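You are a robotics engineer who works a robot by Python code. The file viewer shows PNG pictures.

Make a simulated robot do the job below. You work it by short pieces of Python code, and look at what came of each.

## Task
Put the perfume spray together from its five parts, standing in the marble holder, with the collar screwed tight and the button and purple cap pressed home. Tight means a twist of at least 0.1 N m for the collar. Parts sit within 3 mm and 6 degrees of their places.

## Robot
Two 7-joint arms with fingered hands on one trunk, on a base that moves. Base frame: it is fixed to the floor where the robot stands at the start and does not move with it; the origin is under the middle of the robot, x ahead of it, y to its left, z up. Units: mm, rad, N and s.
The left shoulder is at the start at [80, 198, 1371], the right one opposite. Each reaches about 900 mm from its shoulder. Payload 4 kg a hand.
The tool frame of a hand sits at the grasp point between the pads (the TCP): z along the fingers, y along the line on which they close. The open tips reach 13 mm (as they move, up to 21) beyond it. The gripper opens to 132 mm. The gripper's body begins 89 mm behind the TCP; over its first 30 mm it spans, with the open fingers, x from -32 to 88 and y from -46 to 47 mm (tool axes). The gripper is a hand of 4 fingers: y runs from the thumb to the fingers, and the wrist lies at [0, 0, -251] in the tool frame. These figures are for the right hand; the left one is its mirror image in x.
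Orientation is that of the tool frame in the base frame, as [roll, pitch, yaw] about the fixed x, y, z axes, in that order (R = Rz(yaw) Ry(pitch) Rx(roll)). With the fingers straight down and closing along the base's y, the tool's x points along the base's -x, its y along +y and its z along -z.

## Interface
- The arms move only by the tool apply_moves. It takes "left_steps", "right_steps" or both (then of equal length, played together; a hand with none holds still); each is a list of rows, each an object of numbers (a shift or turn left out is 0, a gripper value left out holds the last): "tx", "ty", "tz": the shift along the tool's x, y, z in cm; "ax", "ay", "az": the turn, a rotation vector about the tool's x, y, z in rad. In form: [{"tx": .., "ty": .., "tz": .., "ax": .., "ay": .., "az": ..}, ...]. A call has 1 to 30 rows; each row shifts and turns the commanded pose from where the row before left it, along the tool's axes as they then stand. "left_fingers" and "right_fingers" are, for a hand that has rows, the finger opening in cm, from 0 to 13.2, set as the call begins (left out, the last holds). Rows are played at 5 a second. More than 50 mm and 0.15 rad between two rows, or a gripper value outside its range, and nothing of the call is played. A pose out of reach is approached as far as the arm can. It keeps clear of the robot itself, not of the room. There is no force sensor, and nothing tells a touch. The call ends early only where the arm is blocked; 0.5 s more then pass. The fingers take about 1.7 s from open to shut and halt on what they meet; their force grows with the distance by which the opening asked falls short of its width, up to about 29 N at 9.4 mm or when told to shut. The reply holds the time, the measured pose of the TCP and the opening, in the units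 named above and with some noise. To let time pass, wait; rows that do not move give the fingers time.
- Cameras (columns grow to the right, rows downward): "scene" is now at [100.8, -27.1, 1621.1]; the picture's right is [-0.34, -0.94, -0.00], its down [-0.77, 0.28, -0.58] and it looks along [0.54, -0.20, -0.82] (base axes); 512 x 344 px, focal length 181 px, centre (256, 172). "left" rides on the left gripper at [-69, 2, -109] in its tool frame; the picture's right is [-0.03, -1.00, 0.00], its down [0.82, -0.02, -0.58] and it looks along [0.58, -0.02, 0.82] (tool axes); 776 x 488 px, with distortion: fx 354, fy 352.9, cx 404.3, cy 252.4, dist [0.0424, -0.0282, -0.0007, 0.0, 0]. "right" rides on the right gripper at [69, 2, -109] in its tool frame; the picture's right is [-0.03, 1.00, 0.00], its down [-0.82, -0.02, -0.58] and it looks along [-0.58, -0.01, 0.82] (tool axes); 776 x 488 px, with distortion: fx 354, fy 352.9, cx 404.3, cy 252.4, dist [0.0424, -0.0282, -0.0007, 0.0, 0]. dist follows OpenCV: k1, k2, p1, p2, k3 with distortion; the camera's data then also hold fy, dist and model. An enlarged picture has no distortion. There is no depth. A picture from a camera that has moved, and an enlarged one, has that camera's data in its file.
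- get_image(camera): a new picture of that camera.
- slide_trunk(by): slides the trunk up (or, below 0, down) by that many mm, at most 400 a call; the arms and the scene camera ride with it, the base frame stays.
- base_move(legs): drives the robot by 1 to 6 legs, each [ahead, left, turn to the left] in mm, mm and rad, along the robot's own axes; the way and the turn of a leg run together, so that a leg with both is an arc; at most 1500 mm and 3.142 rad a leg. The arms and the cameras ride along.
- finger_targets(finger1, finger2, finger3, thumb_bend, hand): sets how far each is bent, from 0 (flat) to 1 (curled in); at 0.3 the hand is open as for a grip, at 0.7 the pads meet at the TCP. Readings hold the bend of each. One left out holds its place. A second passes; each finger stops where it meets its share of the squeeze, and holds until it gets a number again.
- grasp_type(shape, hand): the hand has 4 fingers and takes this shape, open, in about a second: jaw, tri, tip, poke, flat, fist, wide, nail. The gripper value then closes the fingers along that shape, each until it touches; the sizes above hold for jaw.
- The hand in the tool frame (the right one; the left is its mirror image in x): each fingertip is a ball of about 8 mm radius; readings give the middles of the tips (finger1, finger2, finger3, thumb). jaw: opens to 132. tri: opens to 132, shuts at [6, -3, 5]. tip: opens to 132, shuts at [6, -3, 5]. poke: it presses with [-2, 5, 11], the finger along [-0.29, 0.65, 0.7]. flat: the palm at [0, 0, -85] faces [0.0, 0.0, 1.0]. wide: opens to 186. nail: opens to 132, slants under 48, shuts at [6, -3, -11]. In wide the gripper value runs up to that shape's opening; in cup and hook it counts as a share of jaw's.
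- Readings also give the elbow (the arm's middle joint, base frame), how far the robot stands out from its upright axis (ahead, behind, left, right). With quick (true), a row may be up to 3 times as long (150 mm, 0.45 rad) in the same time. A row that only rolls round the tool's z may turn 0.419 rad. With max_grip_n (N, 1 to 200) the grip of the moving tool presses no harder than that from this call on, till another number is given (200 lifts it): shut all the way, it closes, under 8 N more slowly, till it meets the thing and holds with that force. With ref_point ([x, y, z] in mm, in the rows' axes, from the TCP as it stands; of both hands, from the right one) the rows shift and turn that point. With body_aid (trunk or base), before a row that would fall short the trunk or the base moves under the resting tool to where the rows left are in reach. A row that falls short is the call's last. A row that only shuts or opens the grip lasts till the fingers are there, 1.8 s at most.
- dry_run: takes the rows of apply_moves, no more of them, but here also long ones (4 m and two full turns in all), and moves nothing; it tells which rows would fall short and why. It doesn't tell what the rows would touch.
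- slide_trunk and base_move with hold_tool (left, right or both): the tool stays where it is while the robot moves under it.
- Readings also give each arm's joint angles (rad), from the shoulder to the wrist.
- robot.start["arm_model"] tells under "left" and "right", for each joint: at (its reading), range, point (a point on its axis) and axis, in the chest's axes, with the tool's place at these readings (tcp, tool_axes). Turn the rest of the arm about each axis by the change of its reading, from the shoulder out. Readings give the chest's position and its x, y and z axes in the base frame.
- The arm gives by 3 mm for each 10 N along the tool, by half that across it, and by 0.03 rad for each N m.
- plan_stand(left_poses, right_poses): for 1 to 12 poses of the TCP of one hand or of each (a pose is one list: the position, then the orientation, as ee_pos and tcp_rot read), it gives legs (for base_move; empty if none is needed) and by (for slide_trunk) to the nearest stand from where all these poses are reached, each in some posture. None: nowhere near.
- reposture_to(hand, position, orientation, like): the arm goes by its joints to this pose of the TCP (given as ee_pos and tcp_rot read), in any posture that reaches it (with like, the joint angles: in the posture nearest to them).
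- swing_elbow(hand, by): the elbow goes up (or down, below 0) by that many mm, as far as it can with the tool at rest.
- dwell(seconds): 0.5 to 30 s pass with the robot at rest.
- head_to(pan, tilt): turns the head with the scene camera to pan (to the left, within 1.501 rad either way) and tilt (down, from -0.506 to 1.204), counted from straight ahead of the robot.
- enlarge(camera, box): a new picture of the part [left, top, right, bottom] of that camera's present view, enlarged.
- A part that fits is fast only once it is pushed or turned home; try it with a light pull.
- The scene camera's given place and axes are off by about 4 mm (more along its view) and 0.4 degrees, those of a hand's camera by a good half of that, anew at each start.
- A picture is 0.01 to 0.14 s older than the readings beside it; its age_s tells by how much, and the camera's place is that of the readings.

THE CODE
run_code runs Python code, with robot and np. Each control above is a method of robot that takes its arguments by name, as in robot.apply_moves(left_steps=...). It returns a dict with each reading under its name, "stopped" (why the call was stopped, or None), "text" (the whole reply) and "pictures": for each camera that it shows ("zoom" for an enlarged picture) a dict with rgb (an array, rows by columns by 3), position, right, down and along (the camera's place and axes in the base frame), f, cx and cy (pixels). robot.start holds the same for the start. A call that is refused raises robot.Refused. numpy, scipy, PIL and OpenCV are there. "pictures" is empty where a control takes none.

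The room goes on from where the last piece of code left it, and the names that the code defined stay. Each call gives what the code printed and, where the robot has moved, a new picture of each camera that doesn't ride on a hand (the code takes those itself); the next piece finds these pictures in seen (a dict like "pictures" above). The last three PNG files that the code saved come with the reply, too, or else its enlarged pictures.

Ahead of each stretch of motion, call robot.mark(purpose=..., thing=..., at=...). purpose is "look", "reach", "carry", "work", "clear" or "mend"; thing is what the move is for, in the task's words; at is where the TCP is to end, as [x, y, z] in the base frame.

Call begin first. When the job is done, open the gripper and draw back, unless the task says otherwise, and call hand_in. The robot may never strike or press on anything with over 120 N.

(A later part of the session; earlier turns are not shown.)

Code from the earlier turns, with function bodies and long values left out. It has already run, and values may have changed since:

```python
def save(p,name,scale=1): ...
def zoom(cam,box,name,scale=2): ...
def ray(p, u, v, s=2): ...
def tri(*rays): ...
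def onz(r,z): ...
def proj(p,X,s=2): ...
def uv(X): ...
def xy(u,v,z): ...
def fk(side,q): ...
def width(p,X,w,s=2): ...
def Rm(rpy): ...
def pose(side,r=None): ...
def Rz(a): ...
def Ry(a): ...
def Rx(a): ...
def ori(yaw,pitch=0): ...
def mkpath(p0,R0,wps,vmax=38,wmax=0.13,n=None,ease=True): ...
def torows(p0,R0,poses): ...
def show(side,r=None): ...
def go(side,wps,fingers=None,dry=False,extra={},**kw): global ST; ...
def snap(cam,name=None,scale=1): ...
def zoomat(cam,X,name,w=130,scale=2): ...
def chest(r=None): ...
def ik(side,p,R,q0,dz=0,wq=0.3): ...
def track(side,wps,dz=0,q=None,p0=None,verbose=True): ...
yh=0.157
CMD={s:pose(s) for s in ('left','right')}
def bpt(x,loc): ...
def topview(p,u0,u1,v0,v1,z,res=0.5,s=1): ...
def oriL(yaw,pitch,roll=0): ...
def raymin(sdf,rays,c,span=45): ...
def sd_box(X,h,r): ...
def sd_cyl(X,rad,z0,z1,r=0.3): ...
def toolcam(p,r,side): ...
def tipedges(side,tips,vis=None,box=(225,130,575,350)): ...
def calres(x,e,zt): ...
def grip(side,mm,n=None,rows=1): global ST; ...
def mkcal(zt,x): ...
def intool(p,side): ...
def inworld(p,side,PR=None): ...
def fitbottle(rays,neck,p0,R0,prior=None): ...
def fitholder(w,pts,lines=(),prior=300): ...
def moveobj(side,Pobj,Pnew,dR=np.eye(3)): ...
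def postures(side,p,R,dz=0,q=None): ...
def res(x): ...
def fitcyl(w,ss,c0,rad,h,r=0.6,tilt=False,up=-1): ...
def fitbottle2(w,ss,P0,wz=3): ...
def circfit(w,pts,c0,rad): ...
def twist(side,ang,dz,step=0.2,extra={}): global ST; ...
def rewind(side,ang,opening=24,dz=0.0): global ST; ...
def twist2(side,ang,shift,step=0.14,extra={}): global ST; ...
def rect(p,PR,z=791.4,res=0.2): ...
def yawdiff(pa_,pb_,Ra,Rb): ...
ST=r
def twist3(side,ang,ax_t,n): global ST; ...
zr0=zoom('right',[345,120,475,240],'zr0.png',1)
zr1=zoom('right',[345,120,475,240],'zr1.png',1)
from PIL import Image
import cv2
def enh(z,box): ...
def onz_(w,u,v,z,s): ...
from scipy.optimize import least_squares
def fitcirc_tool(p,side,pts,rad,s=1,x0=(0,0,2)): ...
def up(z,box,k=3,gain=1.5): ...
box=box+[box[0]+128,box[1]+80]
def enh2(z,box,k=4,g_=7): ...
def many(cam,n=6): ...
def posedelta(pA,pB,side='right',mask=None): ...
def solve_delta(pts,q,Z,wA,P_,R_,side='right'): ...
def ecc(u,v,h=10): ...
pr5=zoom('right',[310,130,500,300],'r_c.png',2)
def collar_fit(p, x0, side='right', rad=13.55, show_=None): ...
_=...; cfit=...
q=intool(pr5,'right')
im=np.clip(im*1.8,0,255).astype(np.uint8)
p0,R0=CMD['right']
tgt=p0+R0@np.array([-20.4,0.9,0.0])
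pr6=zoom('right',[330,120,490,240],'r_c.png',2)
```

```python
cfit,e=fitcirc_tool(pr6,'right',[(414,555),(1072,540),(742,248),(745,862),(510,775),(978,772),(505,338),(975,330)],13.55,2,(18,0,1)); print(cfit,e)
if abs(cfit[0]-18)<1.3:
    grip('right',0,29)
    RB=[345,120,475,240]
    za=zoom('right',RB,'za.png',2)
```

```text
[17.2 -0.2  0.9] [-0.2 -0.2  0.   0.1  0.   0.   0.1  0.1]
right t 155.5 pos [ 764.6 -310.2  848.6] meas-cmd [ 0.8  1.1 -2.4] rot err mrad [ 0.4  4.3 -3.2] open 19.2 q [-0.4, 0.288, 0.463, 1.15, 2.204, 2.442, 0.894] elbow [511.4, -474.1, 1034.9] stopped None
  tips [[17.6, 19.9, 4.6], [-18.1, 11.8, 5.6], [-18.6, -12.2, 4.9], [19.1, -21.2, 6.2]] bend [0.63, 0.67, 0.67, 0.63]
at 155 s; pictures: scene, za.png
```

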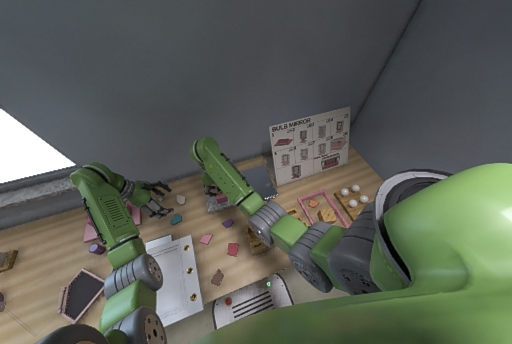

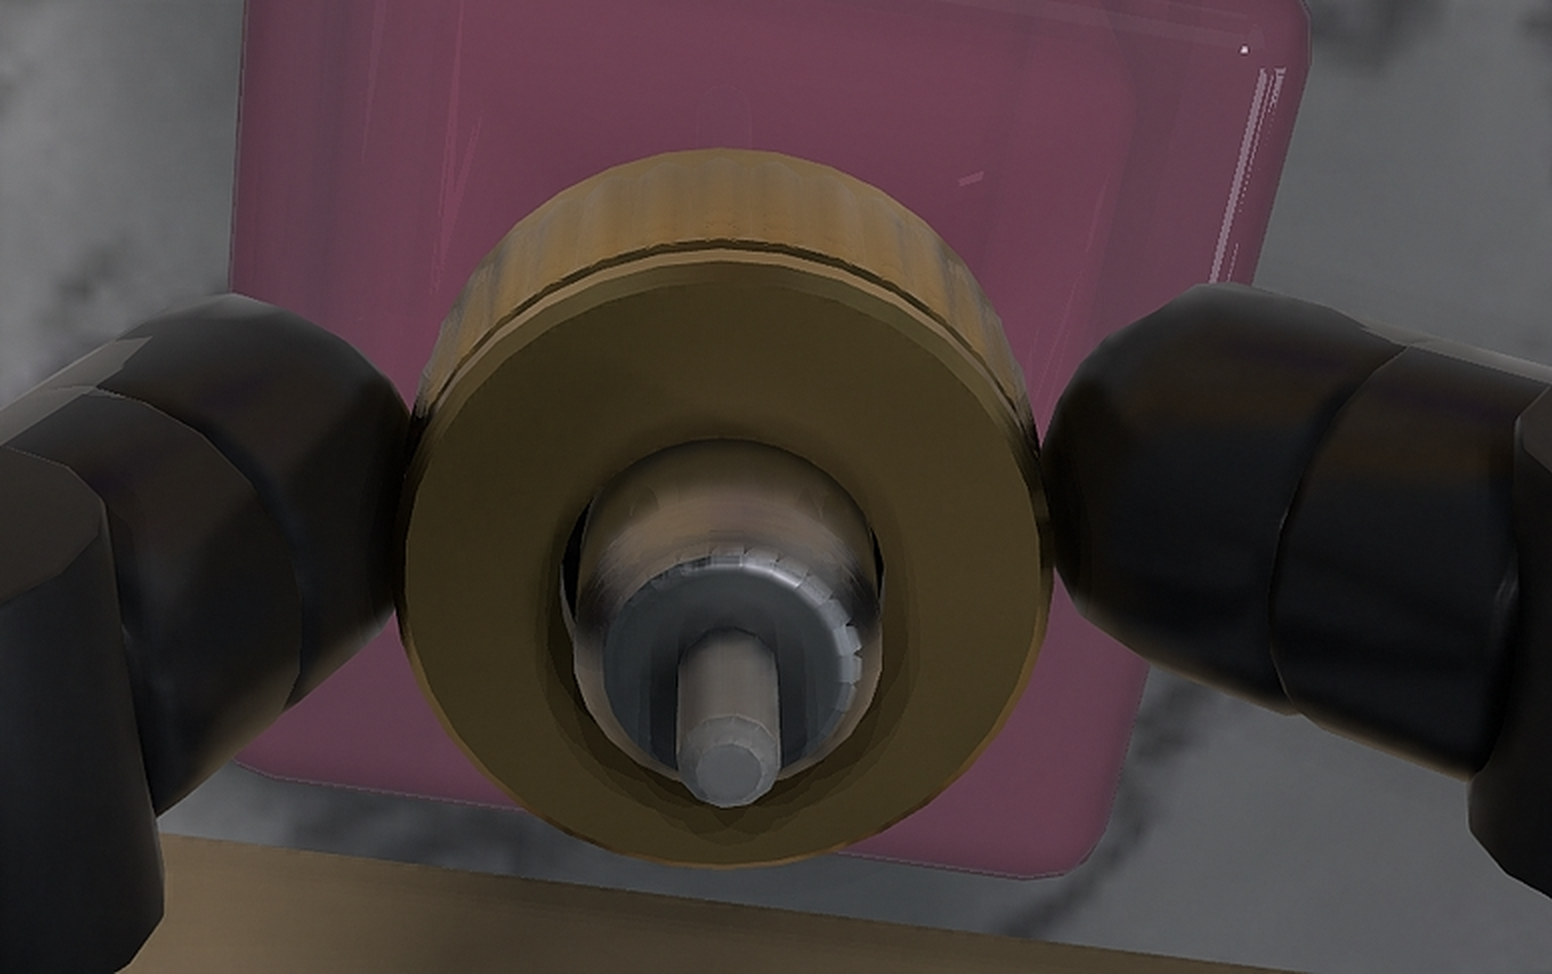

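```python
from scipy.ndimage import map_coordinates, gaussian_filter1d, gaussian_filter
def collar_auto(p,x0=(17.5,0,1),dbg=None):
    q=intool(p,'right'); a=gaussian_filter(p['rgb'].astype(float),(0.8,0.8,0)); gold=(a[...,1]-a[...,2])/(a.sum(2)+30)
    x=np.array(x0,float)
    for it in range(4):
        obs=[]
        for dz,angs in ((0,np.linspace(np.pi-0.95,np.pi+0.95,40)),(13,np.linspace(-0.8,0.8,40))):
            for an in angs:
                rr=np.linspace(11.5,16,91) if it==0 else np.linspace(12.8,14.3,46)
                px=np.array([proj(q,np.array([x[0]+r*np.cos(an),x[1]+r*np.sin(an),x[2]+dz]),1)[:2] for r in (rr[0],rr[-1])])
                t=np.linspace(0,1,len(rr)); U=px[0]+(px[1]-px[0])*t[:,None]
                g=map_coordinates(gold,[U[:,1],U[:,0]],order=1); k=np.argmin(np.gradient(gaussian_filter1d(g,1.5))); obs.append((U[k],dz))
        def res(y):
            o_=[]
            for (u,v),dz in obs:
                o,d=ray(q,u,v,1); X=o+d*(y[2]+dz-o[2])/d[2]; o_.append(np.hypot(X[0]-y[0],X[1]-y[1])-13.55)
            return np.array(o_+[0.3*(y[2]-x0[2])])
        x=least_squares(res,x,loss='cauchy',f_scale=0.1).x
    angs=np.linspace(-0.75,0.75,300); zs=np.linspace(3,11.5,30); g=p['rgb'].astype(float).mean(2)
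    M=np.zeros((len(zs),len(angs)))
    Xs=np.array([[x[0]+13.55*np.cos(an),x[1]+13.55*np.sin(an),x[2]+z] for z in zs for an in angs])-q['position']
    U=q['cx']+q['f']*(Xs@q['right'])/(Xs@q['along']); V=q['cy']+q['f']*(Xs@q['down'])/(Xs@q['along'])
    M=map_coordinates(g,[V,U],order=1).reshape(len(zs),-1); M=M-gaussian_filter1d(M,25,axis=1)
    s=M.mean(0)*np.hanning(len(angs)); F=(s*np.exp(-1j*32*angs)).sum()
    return x,-np.angle(F)/32,abs(F),M
for nm,z_,x0 in (('zr0',zr0,(13.5,1,3.8)),('zr1',zr1,(13.5,1,3.8)),('pr6',pr6,(17.2,0,1)),('za',za,(17.2,0,1))):
    x,ph,amp,M=collar_auto(z_,x0); print(nm,np.round(x,2),round(ph,3),round(amp,1))
grip('right',0,29,rows=3)
zb=zoom('right',RB,'zb.png',1); x,ph,amp,Mb=collar_auto(zb); print('zb',np.round(x,2),round(ph,3),round(amp,1))
pN0,_=many('right',4)
twist3('right',0.1,[x[0],x[1],0],2)
zc=zoom('right',RB,'zc.png',1); x,ph,amp,Mc=collar_auto(zc); print('zc',np.round(x,2),round(ph,3),round(amp,1))
Image.fromarray(np.clip(128+12*np.vstack([Mb,Mc]),0,255).astype(np.uint8)).resize((1200,360)).save('un.png')
```

```text
zr0 [14.7  0.9  1.6] -0.036 56.7
zr1 [14.9  1.2  1.8] 0.015 63.5
pr6 [17.  -0.2  1.2] 0.03 136.0
za [17.  -1.1  0.7] 0.028 138.3
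right t 156.5 pos [ 764.6 -310.1  848.2] meas-cmd [ 0.8  1.2 -2.8] rot err mrad [ 0.6  3.3 -3.2] open 15.3 q [-0.4, 0.288, 0.461, 1.152, 2.204, 2.44, 0.895] elbow [510.5, -470.6, 1034.4] stopped None
  tips [[17.0, 17.5, 3.7], [-18.3, 5.3, 2.9], [-18.0, -4.9, 4.3], [19.4, -16.7, 3.6]] bend [0.64, 0.72, 0.72, 0.63]
zb [16.9  0.1 -0.2] -0.005 134.2
right t 157.4 pos [ 765.6 -313.7  847.7] meas-cmd [ 1.4 -0.7 -3.3] rot err mrad [-2.9  6.6 -0.2] open 15.3 q [-0.398, 0.293, 0.45, 1.159, 2.196, 2.45, 0.981] elbow [507.5, -472.1, 1038.6] stopped None
  tips [[17.0, 17.5, 3.7], [-18.3, 5.3, 2.9], [-18.0, -4.9, 4.3], [17.4, -17.2, 4.1]]
zc [16.7  0.1 -0.3] -0.042 134.9
at 157 s; pictures: scene, zb.png, zc.png, un.png
```

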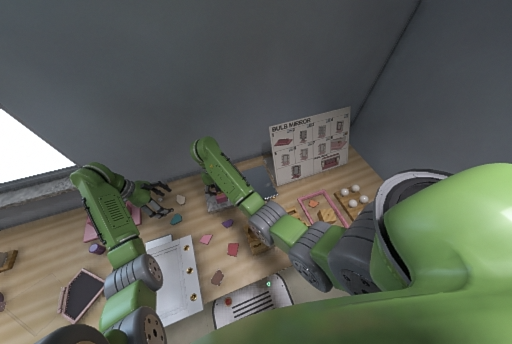

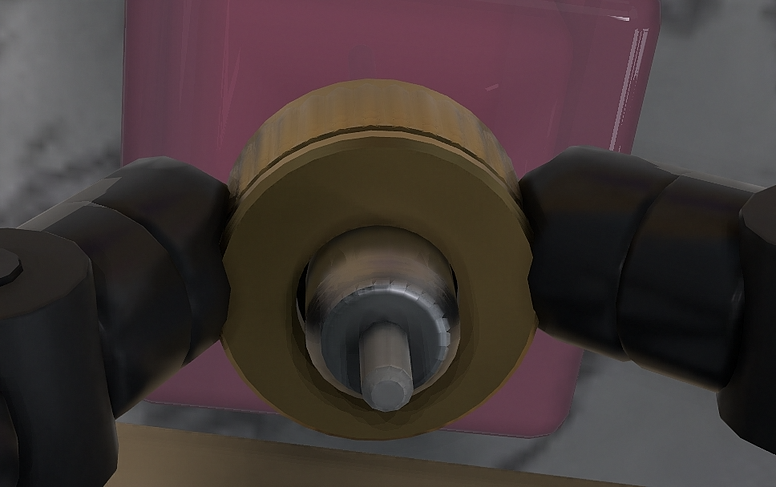

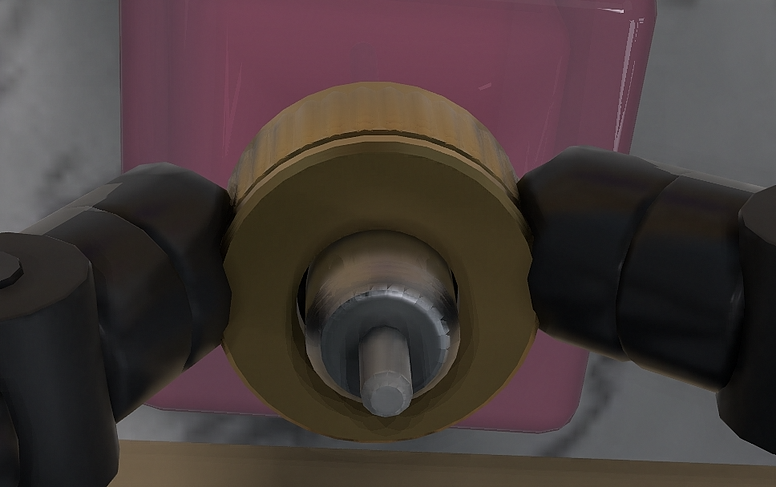

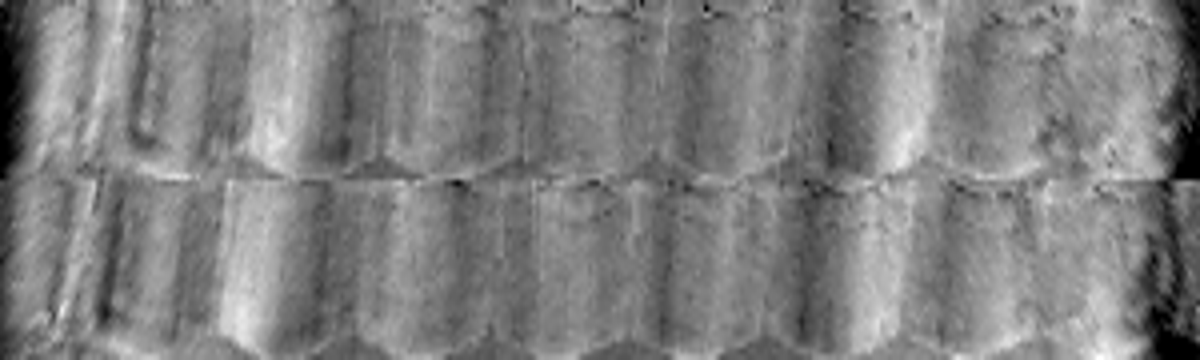

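```python
def phase36(M):
    angs=np.linspace(-0.75,0.75,300); s=M.mean(0)*np.hanning(300); return -np.angle((s*np.exp(-1j*36*angs)).sum())/36
def xshift(M1,M2):
    best=[(np.corrcoef(M1[:,60:240].ravel(),M2[:,60+k:240+k].ravel())[0,1],k) for k in range(-26,9)]
    c,k=max(best); return round(k*1.5/299,3),round(c,2)
HB=[290,190,490,316]
def holder_pic(): return cv2.cvtColor(zoom('left',[300,195,490,315],'h.png',1)['rgb'],cv2.COLOR_RGB2GRAY)
H0=holder_pic()
def holder_shift(H):
    out=[]
    for (u,v) in ((190,100),(600,110),(200,330),(560,340)):
        t=H0[v-25:v+25,u-25:u+25]; r=cv2.matchTemplate(H[max(v-60,0):v+60,u-60:u+60],t,cv2.TM_CCOEFF_NORMED); k=np.unravel_index(r.argmax(),r.shape); out.append((int(k[1]-35),int(k[0]-35),round(float(r.max()),2)))
    return out
Ms=[Mb,Mc]; print(xshift(Mb,Mc))
twist3('right',0.1,[x[0],x[1],0],2)
zd=zoom('right',RB,'zd.png',1); x,ph,amp,Md=collar_auto(zd,x); Ms.append(Md); print(np.round(x,2),xshift(Ms[-2],Ms[-1]),holder_shift(holder_pic()))
Image.fromarray(np.clip(128+12*np.vstack(Ms),0,255).astype(np.uint8)).resize((1200,180*len(Ms))).save('un.png')
```

```text
(-0.035, np.float64(0.87))
right t 158.2 pos [ 764.8 -314.7  846.9] meas-cmd [ 0.4 -0.1 -4.1] rot err mrad [-3.4  7.7  3.8] open 15.3 q [-0.394, 0.3, 0.438, 1.164, 2.19, 2.457, 1.068] elbow [508.1, -470.2, 1035.6] stopped None
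  tips [[17.0, 17.5, 3.7], [-18.3, 5.3, 2.9], [-18.0, -4.9, 4.3], [17.4, -17.2, 4.1]]
[16.8  0.1 -0.4] (-0.07, np.float64(0.86)) [(1, 0, 0.99), (1, 0, 0.97), (0, 0, 0.98), (0, 0, 0.98)]
at 158 s; pictures: scene, zd.png, h.png, un.png
```

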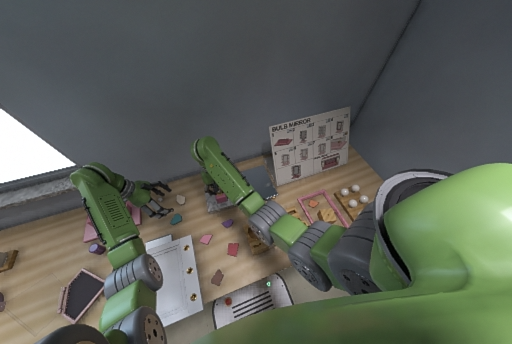

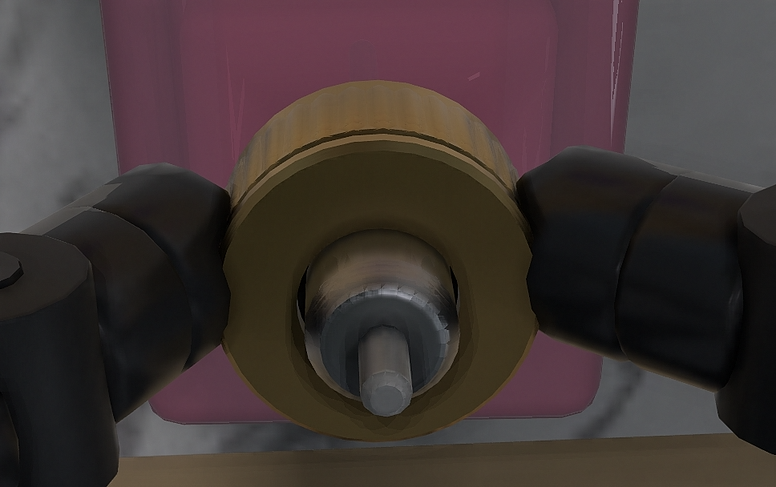

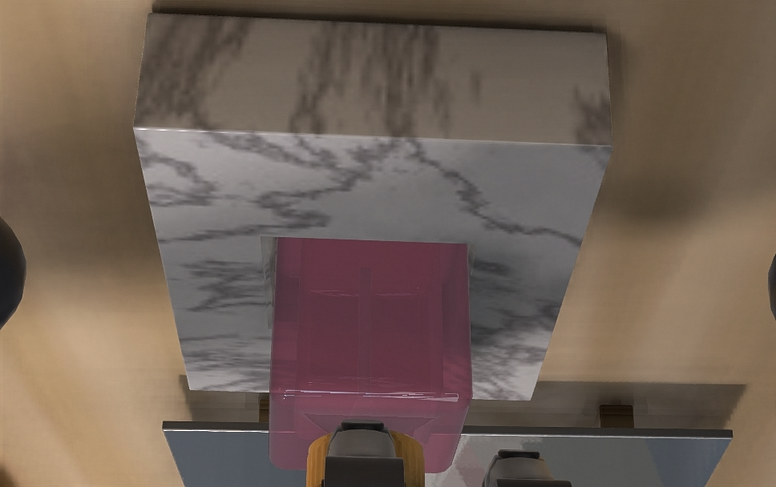

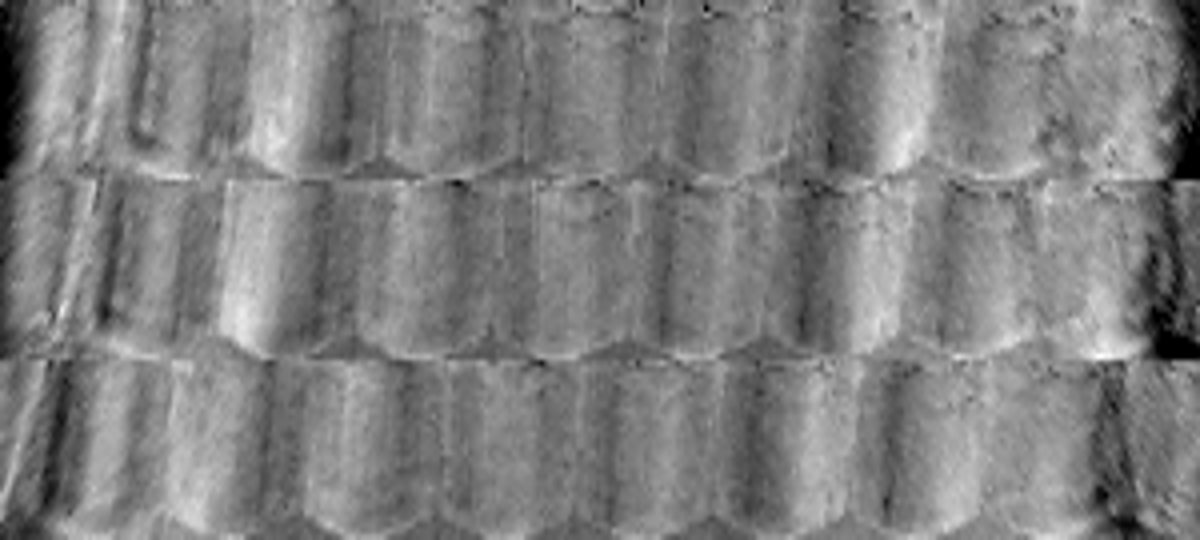

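```python
twist3('right',0.14,[x[0],x[1],0],2)
ze=zoom('right',RB,'ze.png',1); x,ph,amp,Me=collar_auto(ze,x); Ms.append(Me); print(np.round(x,2),xshift(Ms[-2],Ms[-1]),holder_shift(holder_pic()))
pA,_=many('right',5)
Image.fromarray(pA['rgb']).save('pA.png')
Image.fromarray(np.clip(128+12*np.vstack(Ms),0,255).astype(np.uint8)).resize((1200,180*len(Ms))).save('un.png')
```

```text
right t 159.1 pos [ 765.7 -317.7  848.2] meas-cmd [ 1.2 -0.7 -2.8] rot err mrad [ 0.6  1.  10.6] open 15.3 q [-0.389, 0.295, 0.424, 1.196, 2.187, 2.461, 1.194] elbow [507.2, -474.5, 1034.0] stopped None
  tips [[17.0, 17.5, 3.7], [-18.3, 5.3, 2.9], [-18.0, -4.9, 4.3], [17.4, -17.2, 4.1]]
[16.9  0.3 -0.4] (-0.035, np.float64(0.87)) [(0, 1, 0.99), (0, 1, 0.97), (0, 0, 0.96), (0, 0, 0.96)]
at 159 s; pictures: scene, h.png, pA.png, un.png
```

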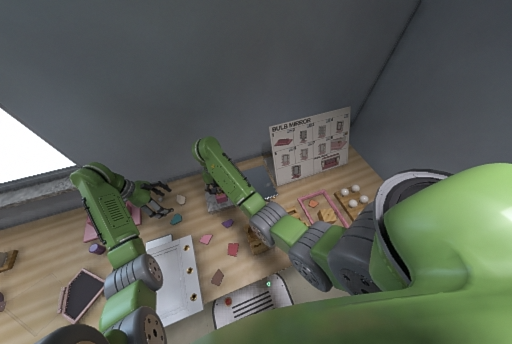

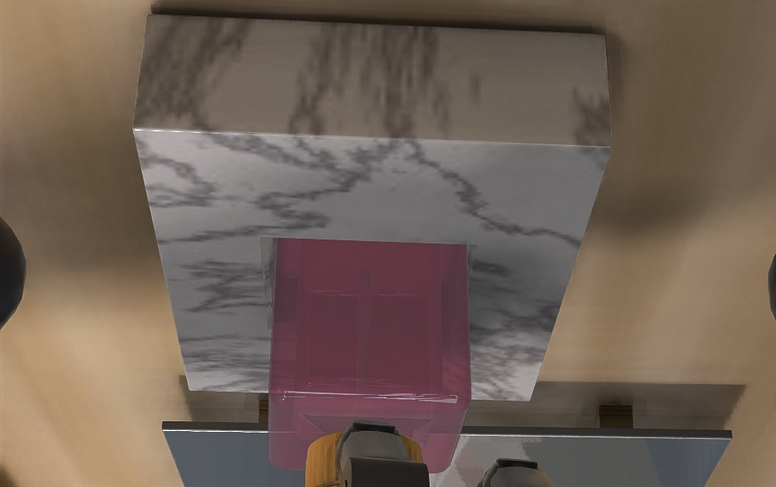

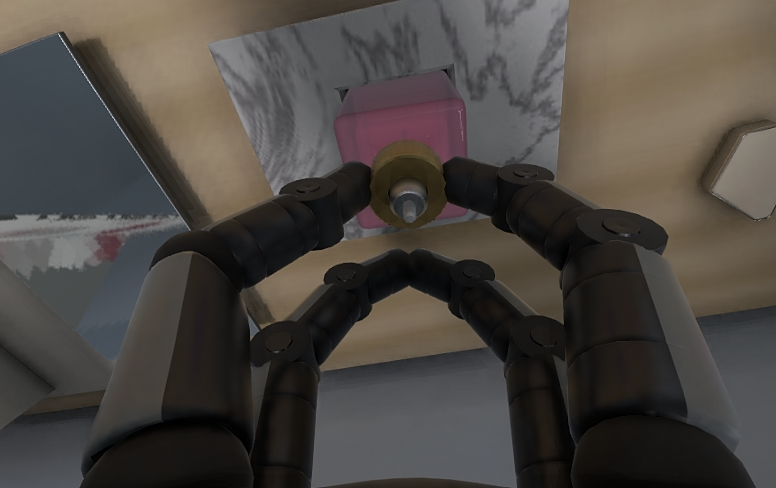

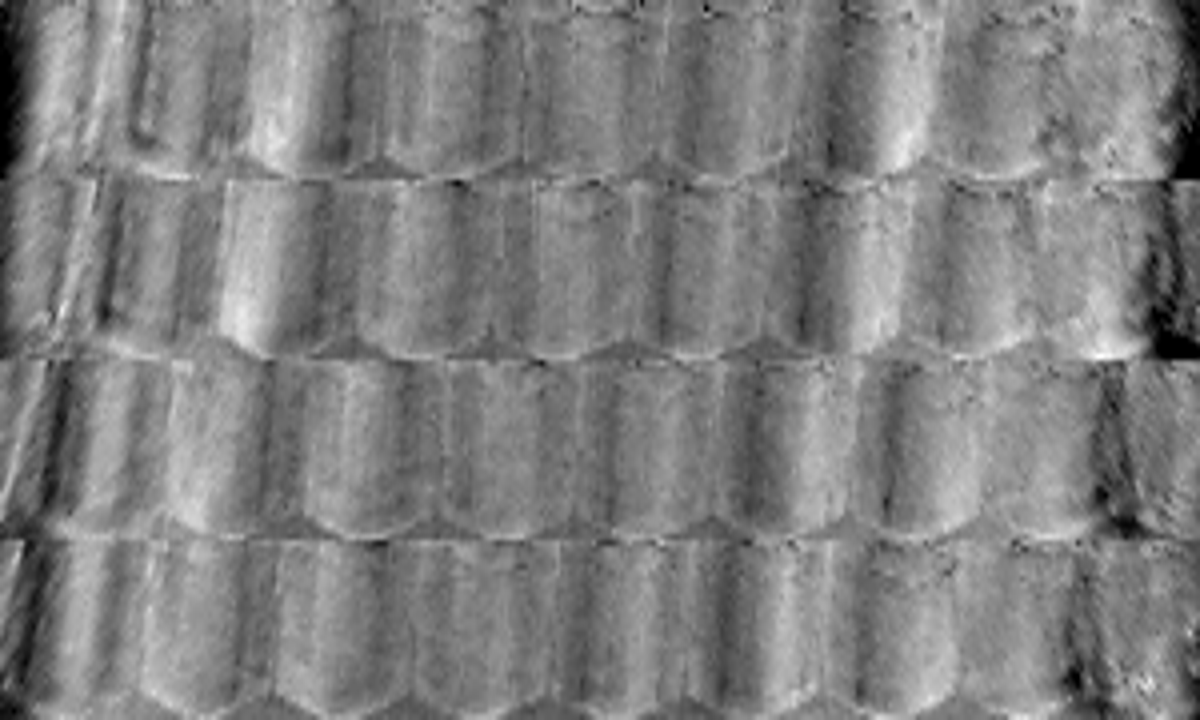

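```python
robot.mark(purpose='clear',thing='collar',at=[float(x_) for x_ in CMD['right'][0]])
grip('right',36)
pB,_=many('right',5)
P_,R_=pose('right'); wA=inworld(pA,'right',(P_,R_))
gA=cv2.cvtColor(pA['rgb'],cv2.COLOR_RGB2GRAY).astype(np.float32); gB=cv2.cvtColor(pB['rgb'],cv2.COLOR_RGB2GRAY).astype(np.float32)
L=[(235,55),(250,85),(260,115),(275,140),(275,60),(285,95),(305,60),(320,35),(365,40),(405,35),(440,25),(490,30),(530,30),(545,70),(510,75),(500,110),(535,120)]
Z=[791.4]*len(L)
L+=[(62,38),(712,190),(742,128),(758,215)]; Z+=[775,765,765,765]
PP=[];QQ=[];ZZ=[]
for (u,v),z in zip(L,Z):
    e=ecc(u,v)
    if e: print(u,v,[round(float(t),2) for t in e],end='; ')
    if e and e[0]>0.95: PP.append((u,v));QQ.append((u+e[1],v+e[2]));ZZ.append(z)
print(); r_=solve_delta(np.array(PP,float),np.array(QQ),ZZ,wA,P_,R_); print([np.round(t,2).tolist() for t in r_])
pr7=zoom('right',RB,'r_c.png',1); x,ph,amp,Mf=collar_auto(pr7,x); print(np.round(x,2),xshift(Me,Mf))
```

```text
right t 160.6 pos [ 765.5 -317.7  848.3] meas-cmd [ 1.  -0.7 -2.7] rot err mrad [-0.3  2.   1.6] open 37.4 q [-0.389, 0.295, 0.424, 1.194, 2.185, 2.464, 1.201] elbow [507.2, -474.5, 1034.0] stopped None
  tips [[17.7, 26.4, 5.0], [-17.6, 25.3, 4.5], [-18.3, -25.7, 4.4], [19.3, -26.5, 4.9]] bend [0.59, 0.6, 0.59, 0.58]
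235 55 [0.99, -0.28, 2.2]; 250 85 [1.0, -0.01, 2.12]; 260 115 [0.99, 0.14, 1.77]; 275 140 [1.0, 0.29, 1.56]; 275 60 [0.98, -0.43, 2.03]; 285 95 [0.99, -0.17, 1.65]; 305 60 [0.99, -0.55, 1.79]; 320 35 [0.71, -1.16, 0.95]; 365 40 [1.0, -1.05, 1.09]; 405 35 [0.99, -1.22, 0.72]; 440 25 [1.0, -1.38, 0.25]; 490 30 [1.0, -1.33, -0.21]; 530 30 [0.97, -1.15, -0.68]; 545 70 [1.0, -0.84, -0.82]; 510 75 [1.0, -0.85, -0.46]; 500 110 [0.98, -0.61, -0.62]; 535 120 [0.99, -0.37, -0.72]; 62 38 [0.94, 1.31, 4.06]; 712 190 [0.98, 1.61, -2.3]; 742 128 [0.98, 1.31, -2.62]; 758 215 [0.96, 2.14, -2.33]; 
[[0.26, 0.03, -0.18, 0.99, -0.6, 9.07], [0.1, 0.05, 0.07, 0.55, 1.75, 0.22], 0.03]
[17.6 -1.   0.7] (-0.02, np.float64(0.79))
at 161 s; pictures: scene, r_c.png
```

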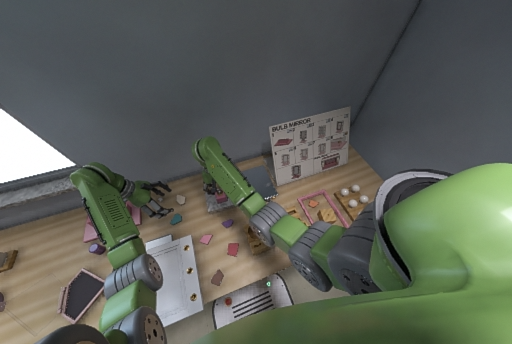

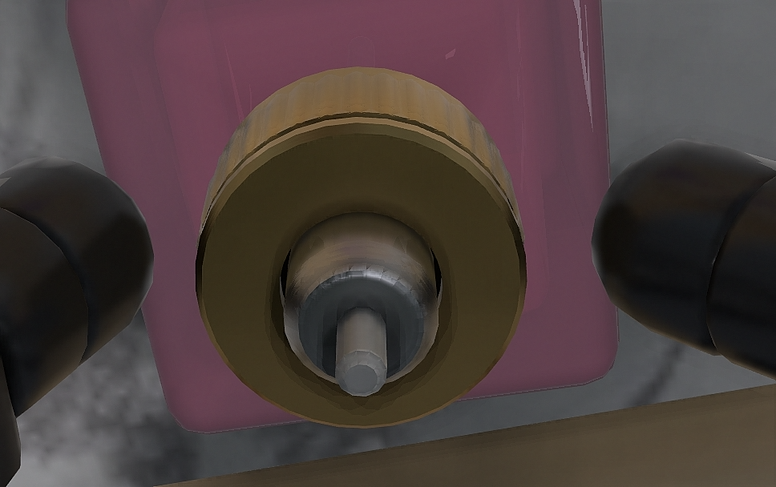

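```python
print(uv(np.array([747.5,-318.5,0])), CMD['left'][0], ST['chest position'], ST['left_joint angles'])
print([j['range'] for j in robot.start['arm_model']['left']['joints']] if 'joints' in robot.start['arm_model']['left'] else robot.start['arm_model']['left'])
zs=zoomat('scene',np.array([720,60,770.]),'s_c.png',150,3)
```

```text
[-681.8  364.     0. ] [ 722.9 -108.6  885. ] [241.5, -387.7, 1295.7] [0.25, 0.134, 0.581, 1.251, 2.428, 2.765, -1.246]
{'at': [-0.62535, 0.16354, 0.63251, 1.26222, 1.85581, 2.85047, -2.23123], 'range': [[-1.8675, 1.8675], [-1.15192, 2.16421], [-0.45379, 1.65806], [0.03491, 2.56563], [-2.86234, 2.86234], [-2.86234, 2.86234], [-3.00197, 3.00197]], 'point': [[78.1, 199.2, 100.1], [78.2, 199.1, 0.0], [100.6, 182.9, -165.6], [218.5, 97.8, -257.1], [302.1, 37.4, -243.0], [450.6, -69.7, -145.5], [450.7, -69.8, -215.5]], 'axis': [[-0.0013, 0.0012, 1.0], [-0.5853, -0.8108, 0.0002], [-0.5853, -0.8108, 0.0002], [-0.5853, -0.8108, 0.0002], [-0.7157, 0.5166, -0.47], [-0.5321, 0.6845, 0.4983], [-0.0018, 0.0013, 1.0]], 'slides': [False, False, False, False, False, False, False], 'tcp': [451.0, -70.1, -396.8], 'tool_axes': [[-1.0, 0.0, -0.0017], [0.0, 1.0, -0.0013], [0.0018, -0.0013, -1.0]]}
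at 161 s; pictures: s_c.png
```

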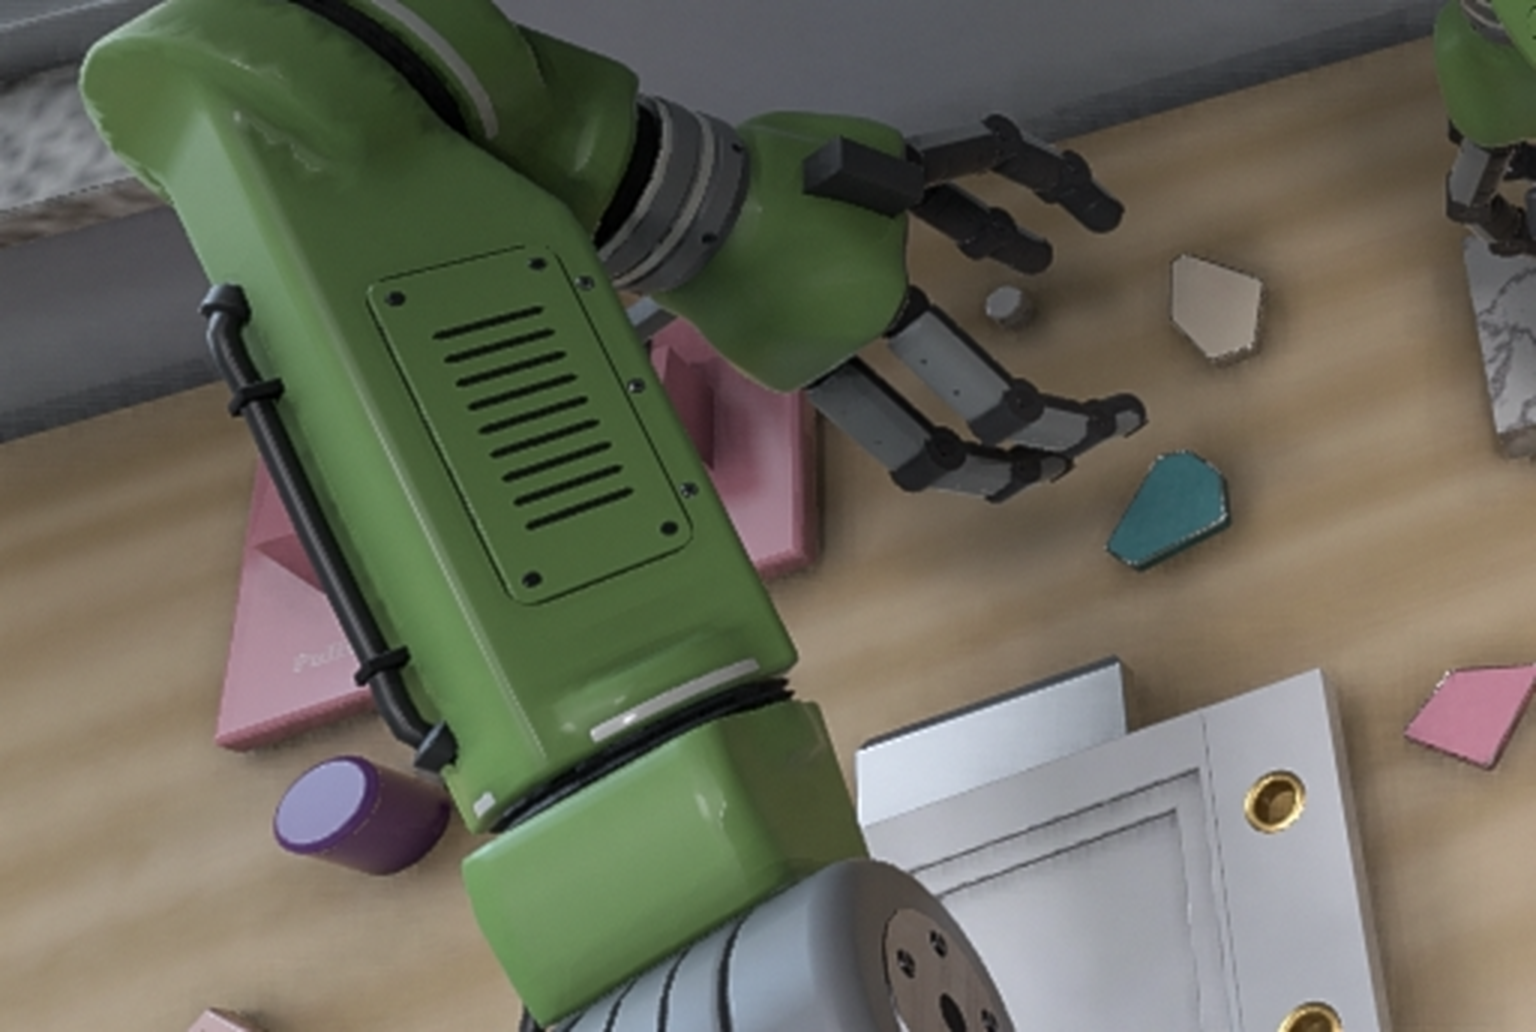

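```python
e1=np.array([np.cos(0.166),np.sin(0.166),0]); e2=np.array([-np.sin(0.166),np.cos(0.166),0])
np.set_printoptions(precision=2,suppress=True)
print('button top',uv(onz(ray(zs,1003,303,3),777)),onz(ray(zs,1003,303,3),777))
print('pink corner',uv(onz(ray(zs,818,568,3),760)),uv(onz(ray(zs,222,748,3),760)))
print('cap top',onz(ray(zs,325,805,3),800),'bottom',onz(ray(zs,395,825,3),760))
print('wall',uv(onz(ray(zs,1400,48,3),760)),uv(onz(ray(zs,1050,130,3),760)))
BT=np.array([809,-27,760.]); AX=np.array([748.3,-319,0.])
for dy,pt in ((np.pi,-0.3),(np.pi-0.4,-0.3),(np.pi+0.4,-0.3),(np.pi,-0.45)):
    R=ori(yh+dy,pt); off=R@np.array([-18,0,5.])
    print(dy,pt)
    track('left',[(BT+[0,0,60]-off,R),(BT+[0,0,12]-off,R),(BT+[0,0,120]-off,R),(AX+[0,0,900]-off,R),(AX+[0,0,870]-off,R)])
for dy,r_ in ((0.0,160),(0.6,160),(1.0,160)):
    R=ori(yh+dy,0.6); P=AX-r_*np.array([np.cos(yh+dy),np.sin(yh+dy),0])+[0,0,890]
    print(dy,uv(P)); track('right',[(CMD['right'][0]+[0,0,45],CMD['right'][1]),(P,R)])
```

```text
button top [ 792.69 -161.44  777.  ] [808.47 -28.24 777.  ]
pink corner [700.44 -72.42 760.  ] [706.68 155.21 760.  ]
cap top [624.48 190.38 800.  ] bottom [626.13 192.21 760.  ]
wall [ 884.1  -355.88  760.  ] [ 895.79 -183.3   760.  ]
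3.141592653589793 -0.3
   left [825. -25. 830.] q 0.14 0.38 0.18 1.30 2.57 1.90 0.82 err 0.0 elbow [ 462. -125. 1017.]
   left [825. -25. 782.] q 0.14 0.40 0.10 1.22 2.66 1.72 0.90 err 0.0 elbow [ 458. -127. 1011.]
   left [825. -25. 890.] q 0.14 0.38 0.30 1.35 2.44 2.14 0.70 err 0.0 elbow [ 474. -122. 1030.]
   left [ 764. -317.  910.] q -0.51 0.19 0.41 1.56 2.06 2.42 1.09 err 0.0 elbow [ 433. -233. 1012.]
   left [ 764. -317.  880.] q -0.51 0.18 0.34 1.56 2.16 2.28 1.19 err 0.0 elbow [ 424. -230. 1003.]
2.741592653589793 -0.3
   left [824. -31. 830.] q 0.19 0.40 0.20 1.25 2.67 1.94 0.38 err 0.0 elbow [ 466. -115. 1022.]
   left [824. -31. 782.] q 0.19 0.43 0.11 1.17 2.76 1.75 0.44 err 0.0 elbow [ 463. -116. 1017.]
   left [824. -31. 890.] q 0.19 0.40 0.31 1.29 2.55 2.17 0.27 err 0.0 elbow [ 477. -112. 1036.]
   left [ 764. -323.  910.] q -0.46 0.16 0.42 1.58 2.23 2.37 0.73 err 0.0 elbow [ 431. -224. 1010.]
   left [ 764. -323.  880.] q -0.46 0.16 0.35 1.58 2.32 2.24 0.82 err 0.0 elbow [ 421. -221. 1001.]
3.541592653589793 -0.3
   left [822. -19. 830.] q 0.09 0.40 0.16 1.30 2.43 1.92 1.24 err 0.0 elbow [ 466. -133. 1017.]
   left [822. -19. 782.] q 0.09 0.42 0.08 1.22 2.52 1.73 1.35 err 0.0 elbow [ 462. -134. 1012.]
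   left [822. -19. 890.] q 0.09 0.39 0.28 1.35 2.30 2.15 1.10 err 0.0 elbow [ 478. -130. 1031.]
   left [ 762. -311.  910.] q -0.55 0.23 0.41 1.49 1.88 2.52 1.40 err 0.0 elbow [ 442. -244. 1019.]
   left [ 762. -311.  880.] q -0.55 0.23 0.33 1.49 1.99 2.38 1.52 err 0.0 elbow [ 434. -240. 1009.]
3.141592653589793 -0.45
   left [823. -25. 832.] q 0.15 0.25 0.20 1.43 2.67 1.74 0.89 err 0.0 elbow [ 428. -134.  998.]
   left [823. -25. 784.] q 0.15 0.27 0.13 1.35 2.75 1.55 0.96 err 0.0 elbow [ 423. -136.  992.]
   left [823. -25. 892.] q 0.15 0.25 0.31 1.49 2.57 1.96 0.79 err 0.0 elbow [ 441. -130. 1010.]
   left [ 762. -317.  912.] q -0.56 0.09 0.40 1.68 2.12 2.22 1.25 err 0.0 elbow [ 403. -228.  997.]
   left [ 762. -317.  882.] q -0.56 0.08 0.34 1.67 2.19 2.09 1.34 err 0.0 elbow [ 393. -224.  989.]
0.0 [ 525.31 -436.82  890.  ]
   right [ 764. -317.  896.] q -0.39 0.24 0.64 1.12 2.03 2.66 1.05 err 0.0 elbow [ 514. -469. 1054.]
   right [ 590. -344.  890.] q -0.95 -0.53 0.47 2.13 1.96 2.08 1.67 err 0.0 elbow [ 324. -621.  981.]
0.6 [ 552.44 -527.41  890.  ]
   right [ 764. -317.  896.] q -0.39 0.24 0.64 1.12 2.03 2.66 1.05 err 0.0 elbow [ 514. -469. 1054.]
   right [ 632. -429.  890.] q -0.08 -0.67 0.46 2.25 2.86 1.82 0.54 err 0.0 elbow [ 248. -594.  993.]
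1.0 [ 597.65 -572.11  890.  ]
   right [ 764. -317.  896.] q -0.39 0.24 0.64 1.12 2.03 2.66 1.05 err 0.0 elbow [ 514. -469. 1054.]
   right [ 684. -465.  890.] q 0.25 -0.29 0.36 2.05 2.86 2.35 -0.31 err 0.0 elbow [ 349. -570.  970.]
at 161 s; pictures: none, as the robot has not moved
```

```python
def segd(a,b,c,d):
    t=np.linspace(0,1,25)[:,None]; P=a+(b-a)*t; Q=c+(d-c)*t; return np.min(np.linalg.norm(P[:,None]-Q[None],axis=2))
def armpts(side,P,R,q):
    q,e,pts=ik(side,P,R,q); return [pts[1],pts[2],pts[3],pts[4],pts[5],pts[6],P]
def armd(A,B): return min(segd(A[i],A[i+1],B[j],B[j+1]) for i in range(2,6) for j in range(2,6))
LA={}
for dy,pt in ((np.pi,-0.3),(np.pi-0.5,-0.3),(np.pi-0.9,-0.3),(np.pi/2,-0.3)):
    R0_=ori(yh+np.pi+0.25,pt); off0=R0_@np.array([-18,0,5.]); R=ori(yh+dy,pt); off=R@np.array([-18,0,5.])
    q_=track('left',[(BT+[0,0,60]-off0,R0_),(BT+[0,0,12]-off0,R0_),(BT+[0,0,120]-off0,R0_),(AX+[0,0,900]-off,R),(AX+[0,0,870]-off,R)],verbose=False)
    LA[round(dy,2)]=armpts('left',AX+[0,0,870]-off,R,q_); print('L',round(dy,2),q_)
for dy,r_,pt,z in ((0.3,170,0.35,880),(0.6,170,0.35,880),(0.8,170,0.25,875),(1.1,170,0.2,870),(1.4,170,0.15,865),(1.4,200,0.2,865)):
    R=ori(yh+dy,pt); P=AX-r_*np.array([np.cos(yh+dy),np.sin(yh+dy),0])+[0,0,z]
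    q_=track('right',[(CMD['right'][0]+[0,0,45],CMD['right'][1]),(P,R)],verbose=False); A_=armpts('right',P,R,q_)
    print('R',dy,r_,pt,uv(P),q_,{k:round(armd(A_,v)) for k,v in LA.items()})
pscene=zoomat('scene',np.array([680,-520,770.]),'s_d.png',170,3)
```

```text
L 3.14 [-0.51  0.18  0.35  1.55  2.16  2.28  1.2 ]
L 2.64 [-0.45  0.15  0.38  1.56  2.36  2.23  0.72]
L 2.24 [-0.39  0.15  0.41  1.51  2.47  2.27  0.3 ]
L 1.57 [-0.34  0.19  0.5   1.31  2.51  2.42 -0.48]
R 0.3 170 0.35 [ 522.45 -487.04  880.  ] [-0.52 -0.6   0.59  2.13  2.28  2.21  0.98] {3.14: 137, 2.64: 157, 2.24: 172, 1.57: 166}
R 0.6 170 0.35 [ 544.14 -532.99  880.  ] [-0.18 -0.63  0.66  2.06  2.5   2.22  0.42] {3.14: 177, 2.64: 176, 2.24: 172, 1.57: 162}
R 0.8 170 0.25 [ 565.77 -559.14  875.  ] [-0.07 -0.58  0.85  1.8   2.41  2.4  -0.  ] {3.14: 178, 2.64: 174, 2.24: 169, 1.57: 159}
R 1.1 170 0.2 [ 606.83 -589.07  870.  ] [ 0.03 -0.46  1.    1.47  2.37  2.47 -0.45] {3.14: 177, 2.64: 171, 2.24: 164, 1.57: 156}
R 1.4 170 0.15 [ 654.9  -605.52  865.  ] [ 0.05 -0.26  1.03  1.16  2.34  2.47 -0.78] {3.14: 174, 2.64: 166, 2.24: 161, 1.57: 155}
R 1.4 200 0.2 [ 649.54 -635.04  865.  ] [ 0.16 -0.27  1.03  1.17  2.39  2.48 -0.88] {3.14: 204, 2.64: 196, 2.24: 190, 1.57: 185}
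at 161 s; pictures: s_d.png
```

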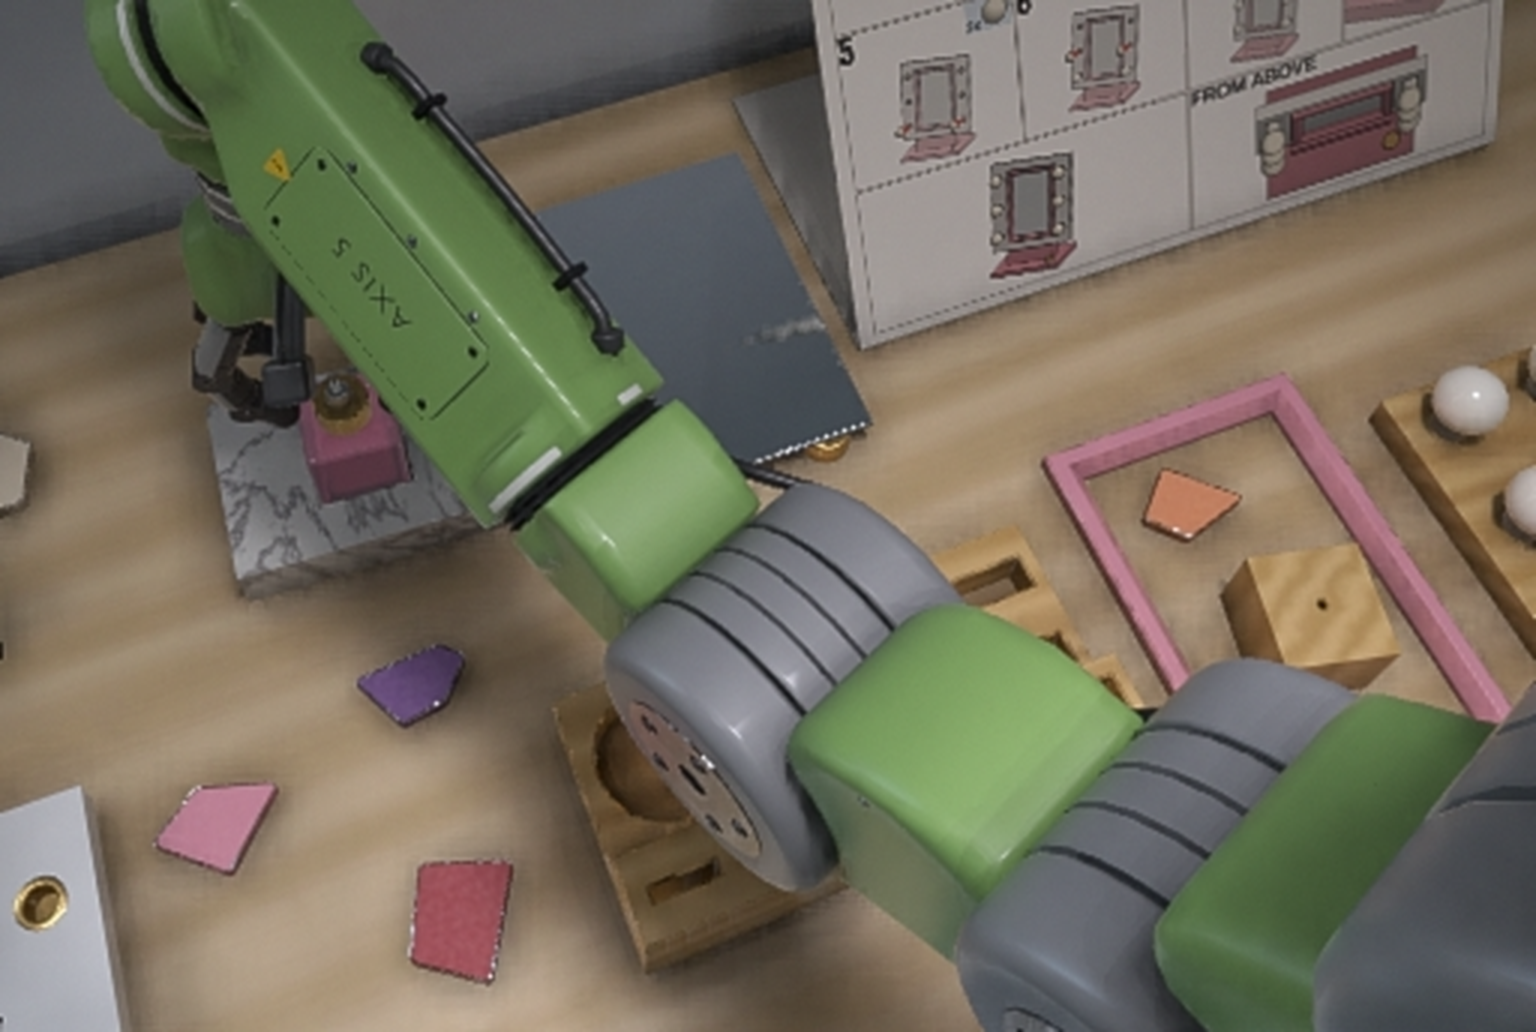

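```python
def go2(wl,wr,lf=None,rf=None,dry=False,vl=38,vr=38,wmax=0.13,extra={}):
    global ST
    n=max(len(mkpath(*CMD['left'],wl,vmax=vl,wmax=wmax)),len(mkpath(*CMD['right'],wr,vmax=vr,wmax=wmax)))
    pl_=mkpath(*CMD['left'],wl,vmax=vl,wmax=wmax,n=n); pr_=mkpath(*CMD['right'],wr,vmax=vr,wmax=wmax,n=n); assert len(pl_)==len(pr_)
    args=dict(left_steps=torows(*CMD['left'],pl_),right_steps=torows(*CMD['right'],pr_))
    if dry:
        print(n,robot.dry_run(**args)['text']); return pl_,pr_
    if lf is not None: args['left_fingers']=lf/10
    if rf is not None: args['right_fingers']=rf/10
    r=robot.apply_moves(**args,**extra); ST=r; CMD['left']=pl_[-1]; CMD['right']=pr_[-1]; show('left'); show('right'); return r
RBt=ori(yh+np.pi+0.25,-0.3); offB=RBt@np.array([-18,0,5.])
BT=np.array([808.5,-28,760.])
dy=1.05; RW=ori(yh+dy,0.25); PW=AX-200*np.array([np.cos(yh+dy),np.sin(yh+dy),0])+[0,0,868]
p0,R0=CMD['right']
wr=[(p0+[0,0,25],R0),(p0+[-1,-2,48],R0),((p0+PW)/2+[0,0,42],ori(yh+0.42,0.12)),(PW,RW)]
wl=[(BT+[0,0,50]-offB,RBt)]
pl_,pr_=go2(wl,wr,dry=True,vl=20,vr=18)
print(np.array([p for p,_ in pr_])); print(uv(PW))
track('left',wl); track('right',wr);
```

```text
16 every row is in reach
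left fingertips at the last pose, as now bent (base frame): [[827.0, -71.0, 809.0], [858.0, -57.0, 820.0], [822.0, 27.0, 820.0], [790.0, 14.0, 809.0]]
right fingertips at the last pose, as now bent (base frame): [[648.0, -512.0, 855.0], [661.0, -479.0, 864.0], [709.0, -498.0, 864.0], [696.0, -531.0, 855.0]]
[[ 764.47 -316.98  859.89]
 [ 764.47 -317.    877.74]
 [ 763.72 -318.49  897.76]
 [ 761.24 -323.7   899.75]
 [ 755.37 -336.38  900.48]
 [ 747.18 -354.16  900.98]
 [ 737.84 -374.45  901.3 ]
 [ 728.53 -394.7   901.46]
 [ 720.4  -412.32  901.5 ]
 [ 713.16 -427.99  900.15]
 [ 705.98 -443.53  896.67]
 [ 698.86 -458.94  891.41]
 [ 691.79 -474.23  884.77]
 [ 684.78 -489.39  877.12]
 [ 679.56 -500.67  870.95]
 [ 677.14 -505.91  868.  ]]
[ 584.23 -610.84  868.  ]
   left [823. -22. 820.] q 0.11 0.39 0.16 1.30 2.50 1.87 1.11 err 0.0 elbow [ 462. -132. 1014.]
   right [ 764. -317.  876.] q -0.39 0.27 0.53 1.17 2.09 2.58 1.11 err 0.0 elbow [ 512. -471. 1043.]
   right [ 763. -319.  899.] q -0.39 0.24 0.65 1.13 2.01 2.69 1.02 err 0.0 elbow [ 514. -470. 1054.]
   right [ 721. -411.  902.] q -0.23 -0.26 0.96 1.40 2.09 2.61 0.32 err 0.0 elbow [ 435. -535. 1029.]
   right [ 677. -506.  868.] q 0.14 -0.56 0.98 1.58 2.45 2.44 -0.47 err 0.0 elbow [ 363. -569. 1016.]
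at 161 s; pictures: scene
```

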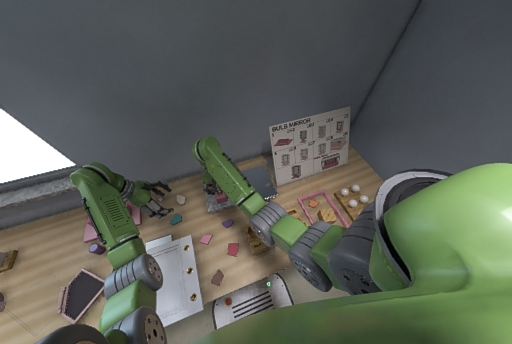

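```python
robot.mark(purpose='reach',thing='white button',at=[float(t) for t in BT+[0,0,12]-offB])
go2(wl,wr,lf=40,vl=20,vr=18)
pb0=snap('left','l_a.png')
pb1=zoomat('left',BT+[0,0,9],'l_b.png',130,2)
prv=zoomat('right',AX+[0,0,850],'r_a.png',130,2)
```

```text
left t 164.8 pos [822.1 -21.5 817.4] meas-cmd [-0.83  0.28 -2.7 ] rot err mrad [-3.07  0.86 -0.76] open 39.8 q [0.115, 0.408, 0.117, 1.337, 2.494, 1.902, 1.087] elbow [460.1, -131.0, 1006.3] stopped None
right t 164.8 pos [ 678.8 -505.3  863.2] meas-cmd [ 1.66  0.61 -4.8 ] rot err mrad [ 1.14  0.18 -0.26] open 36.6 q [0.134, -0.564, 1.021, 1.553, 2.442, 2.449, -0.466] elbow [364.0, -571.9, 1011.4] stopped None
at 165 s; pictures: scene, l_a.png, l_b.png, r_a.png
```

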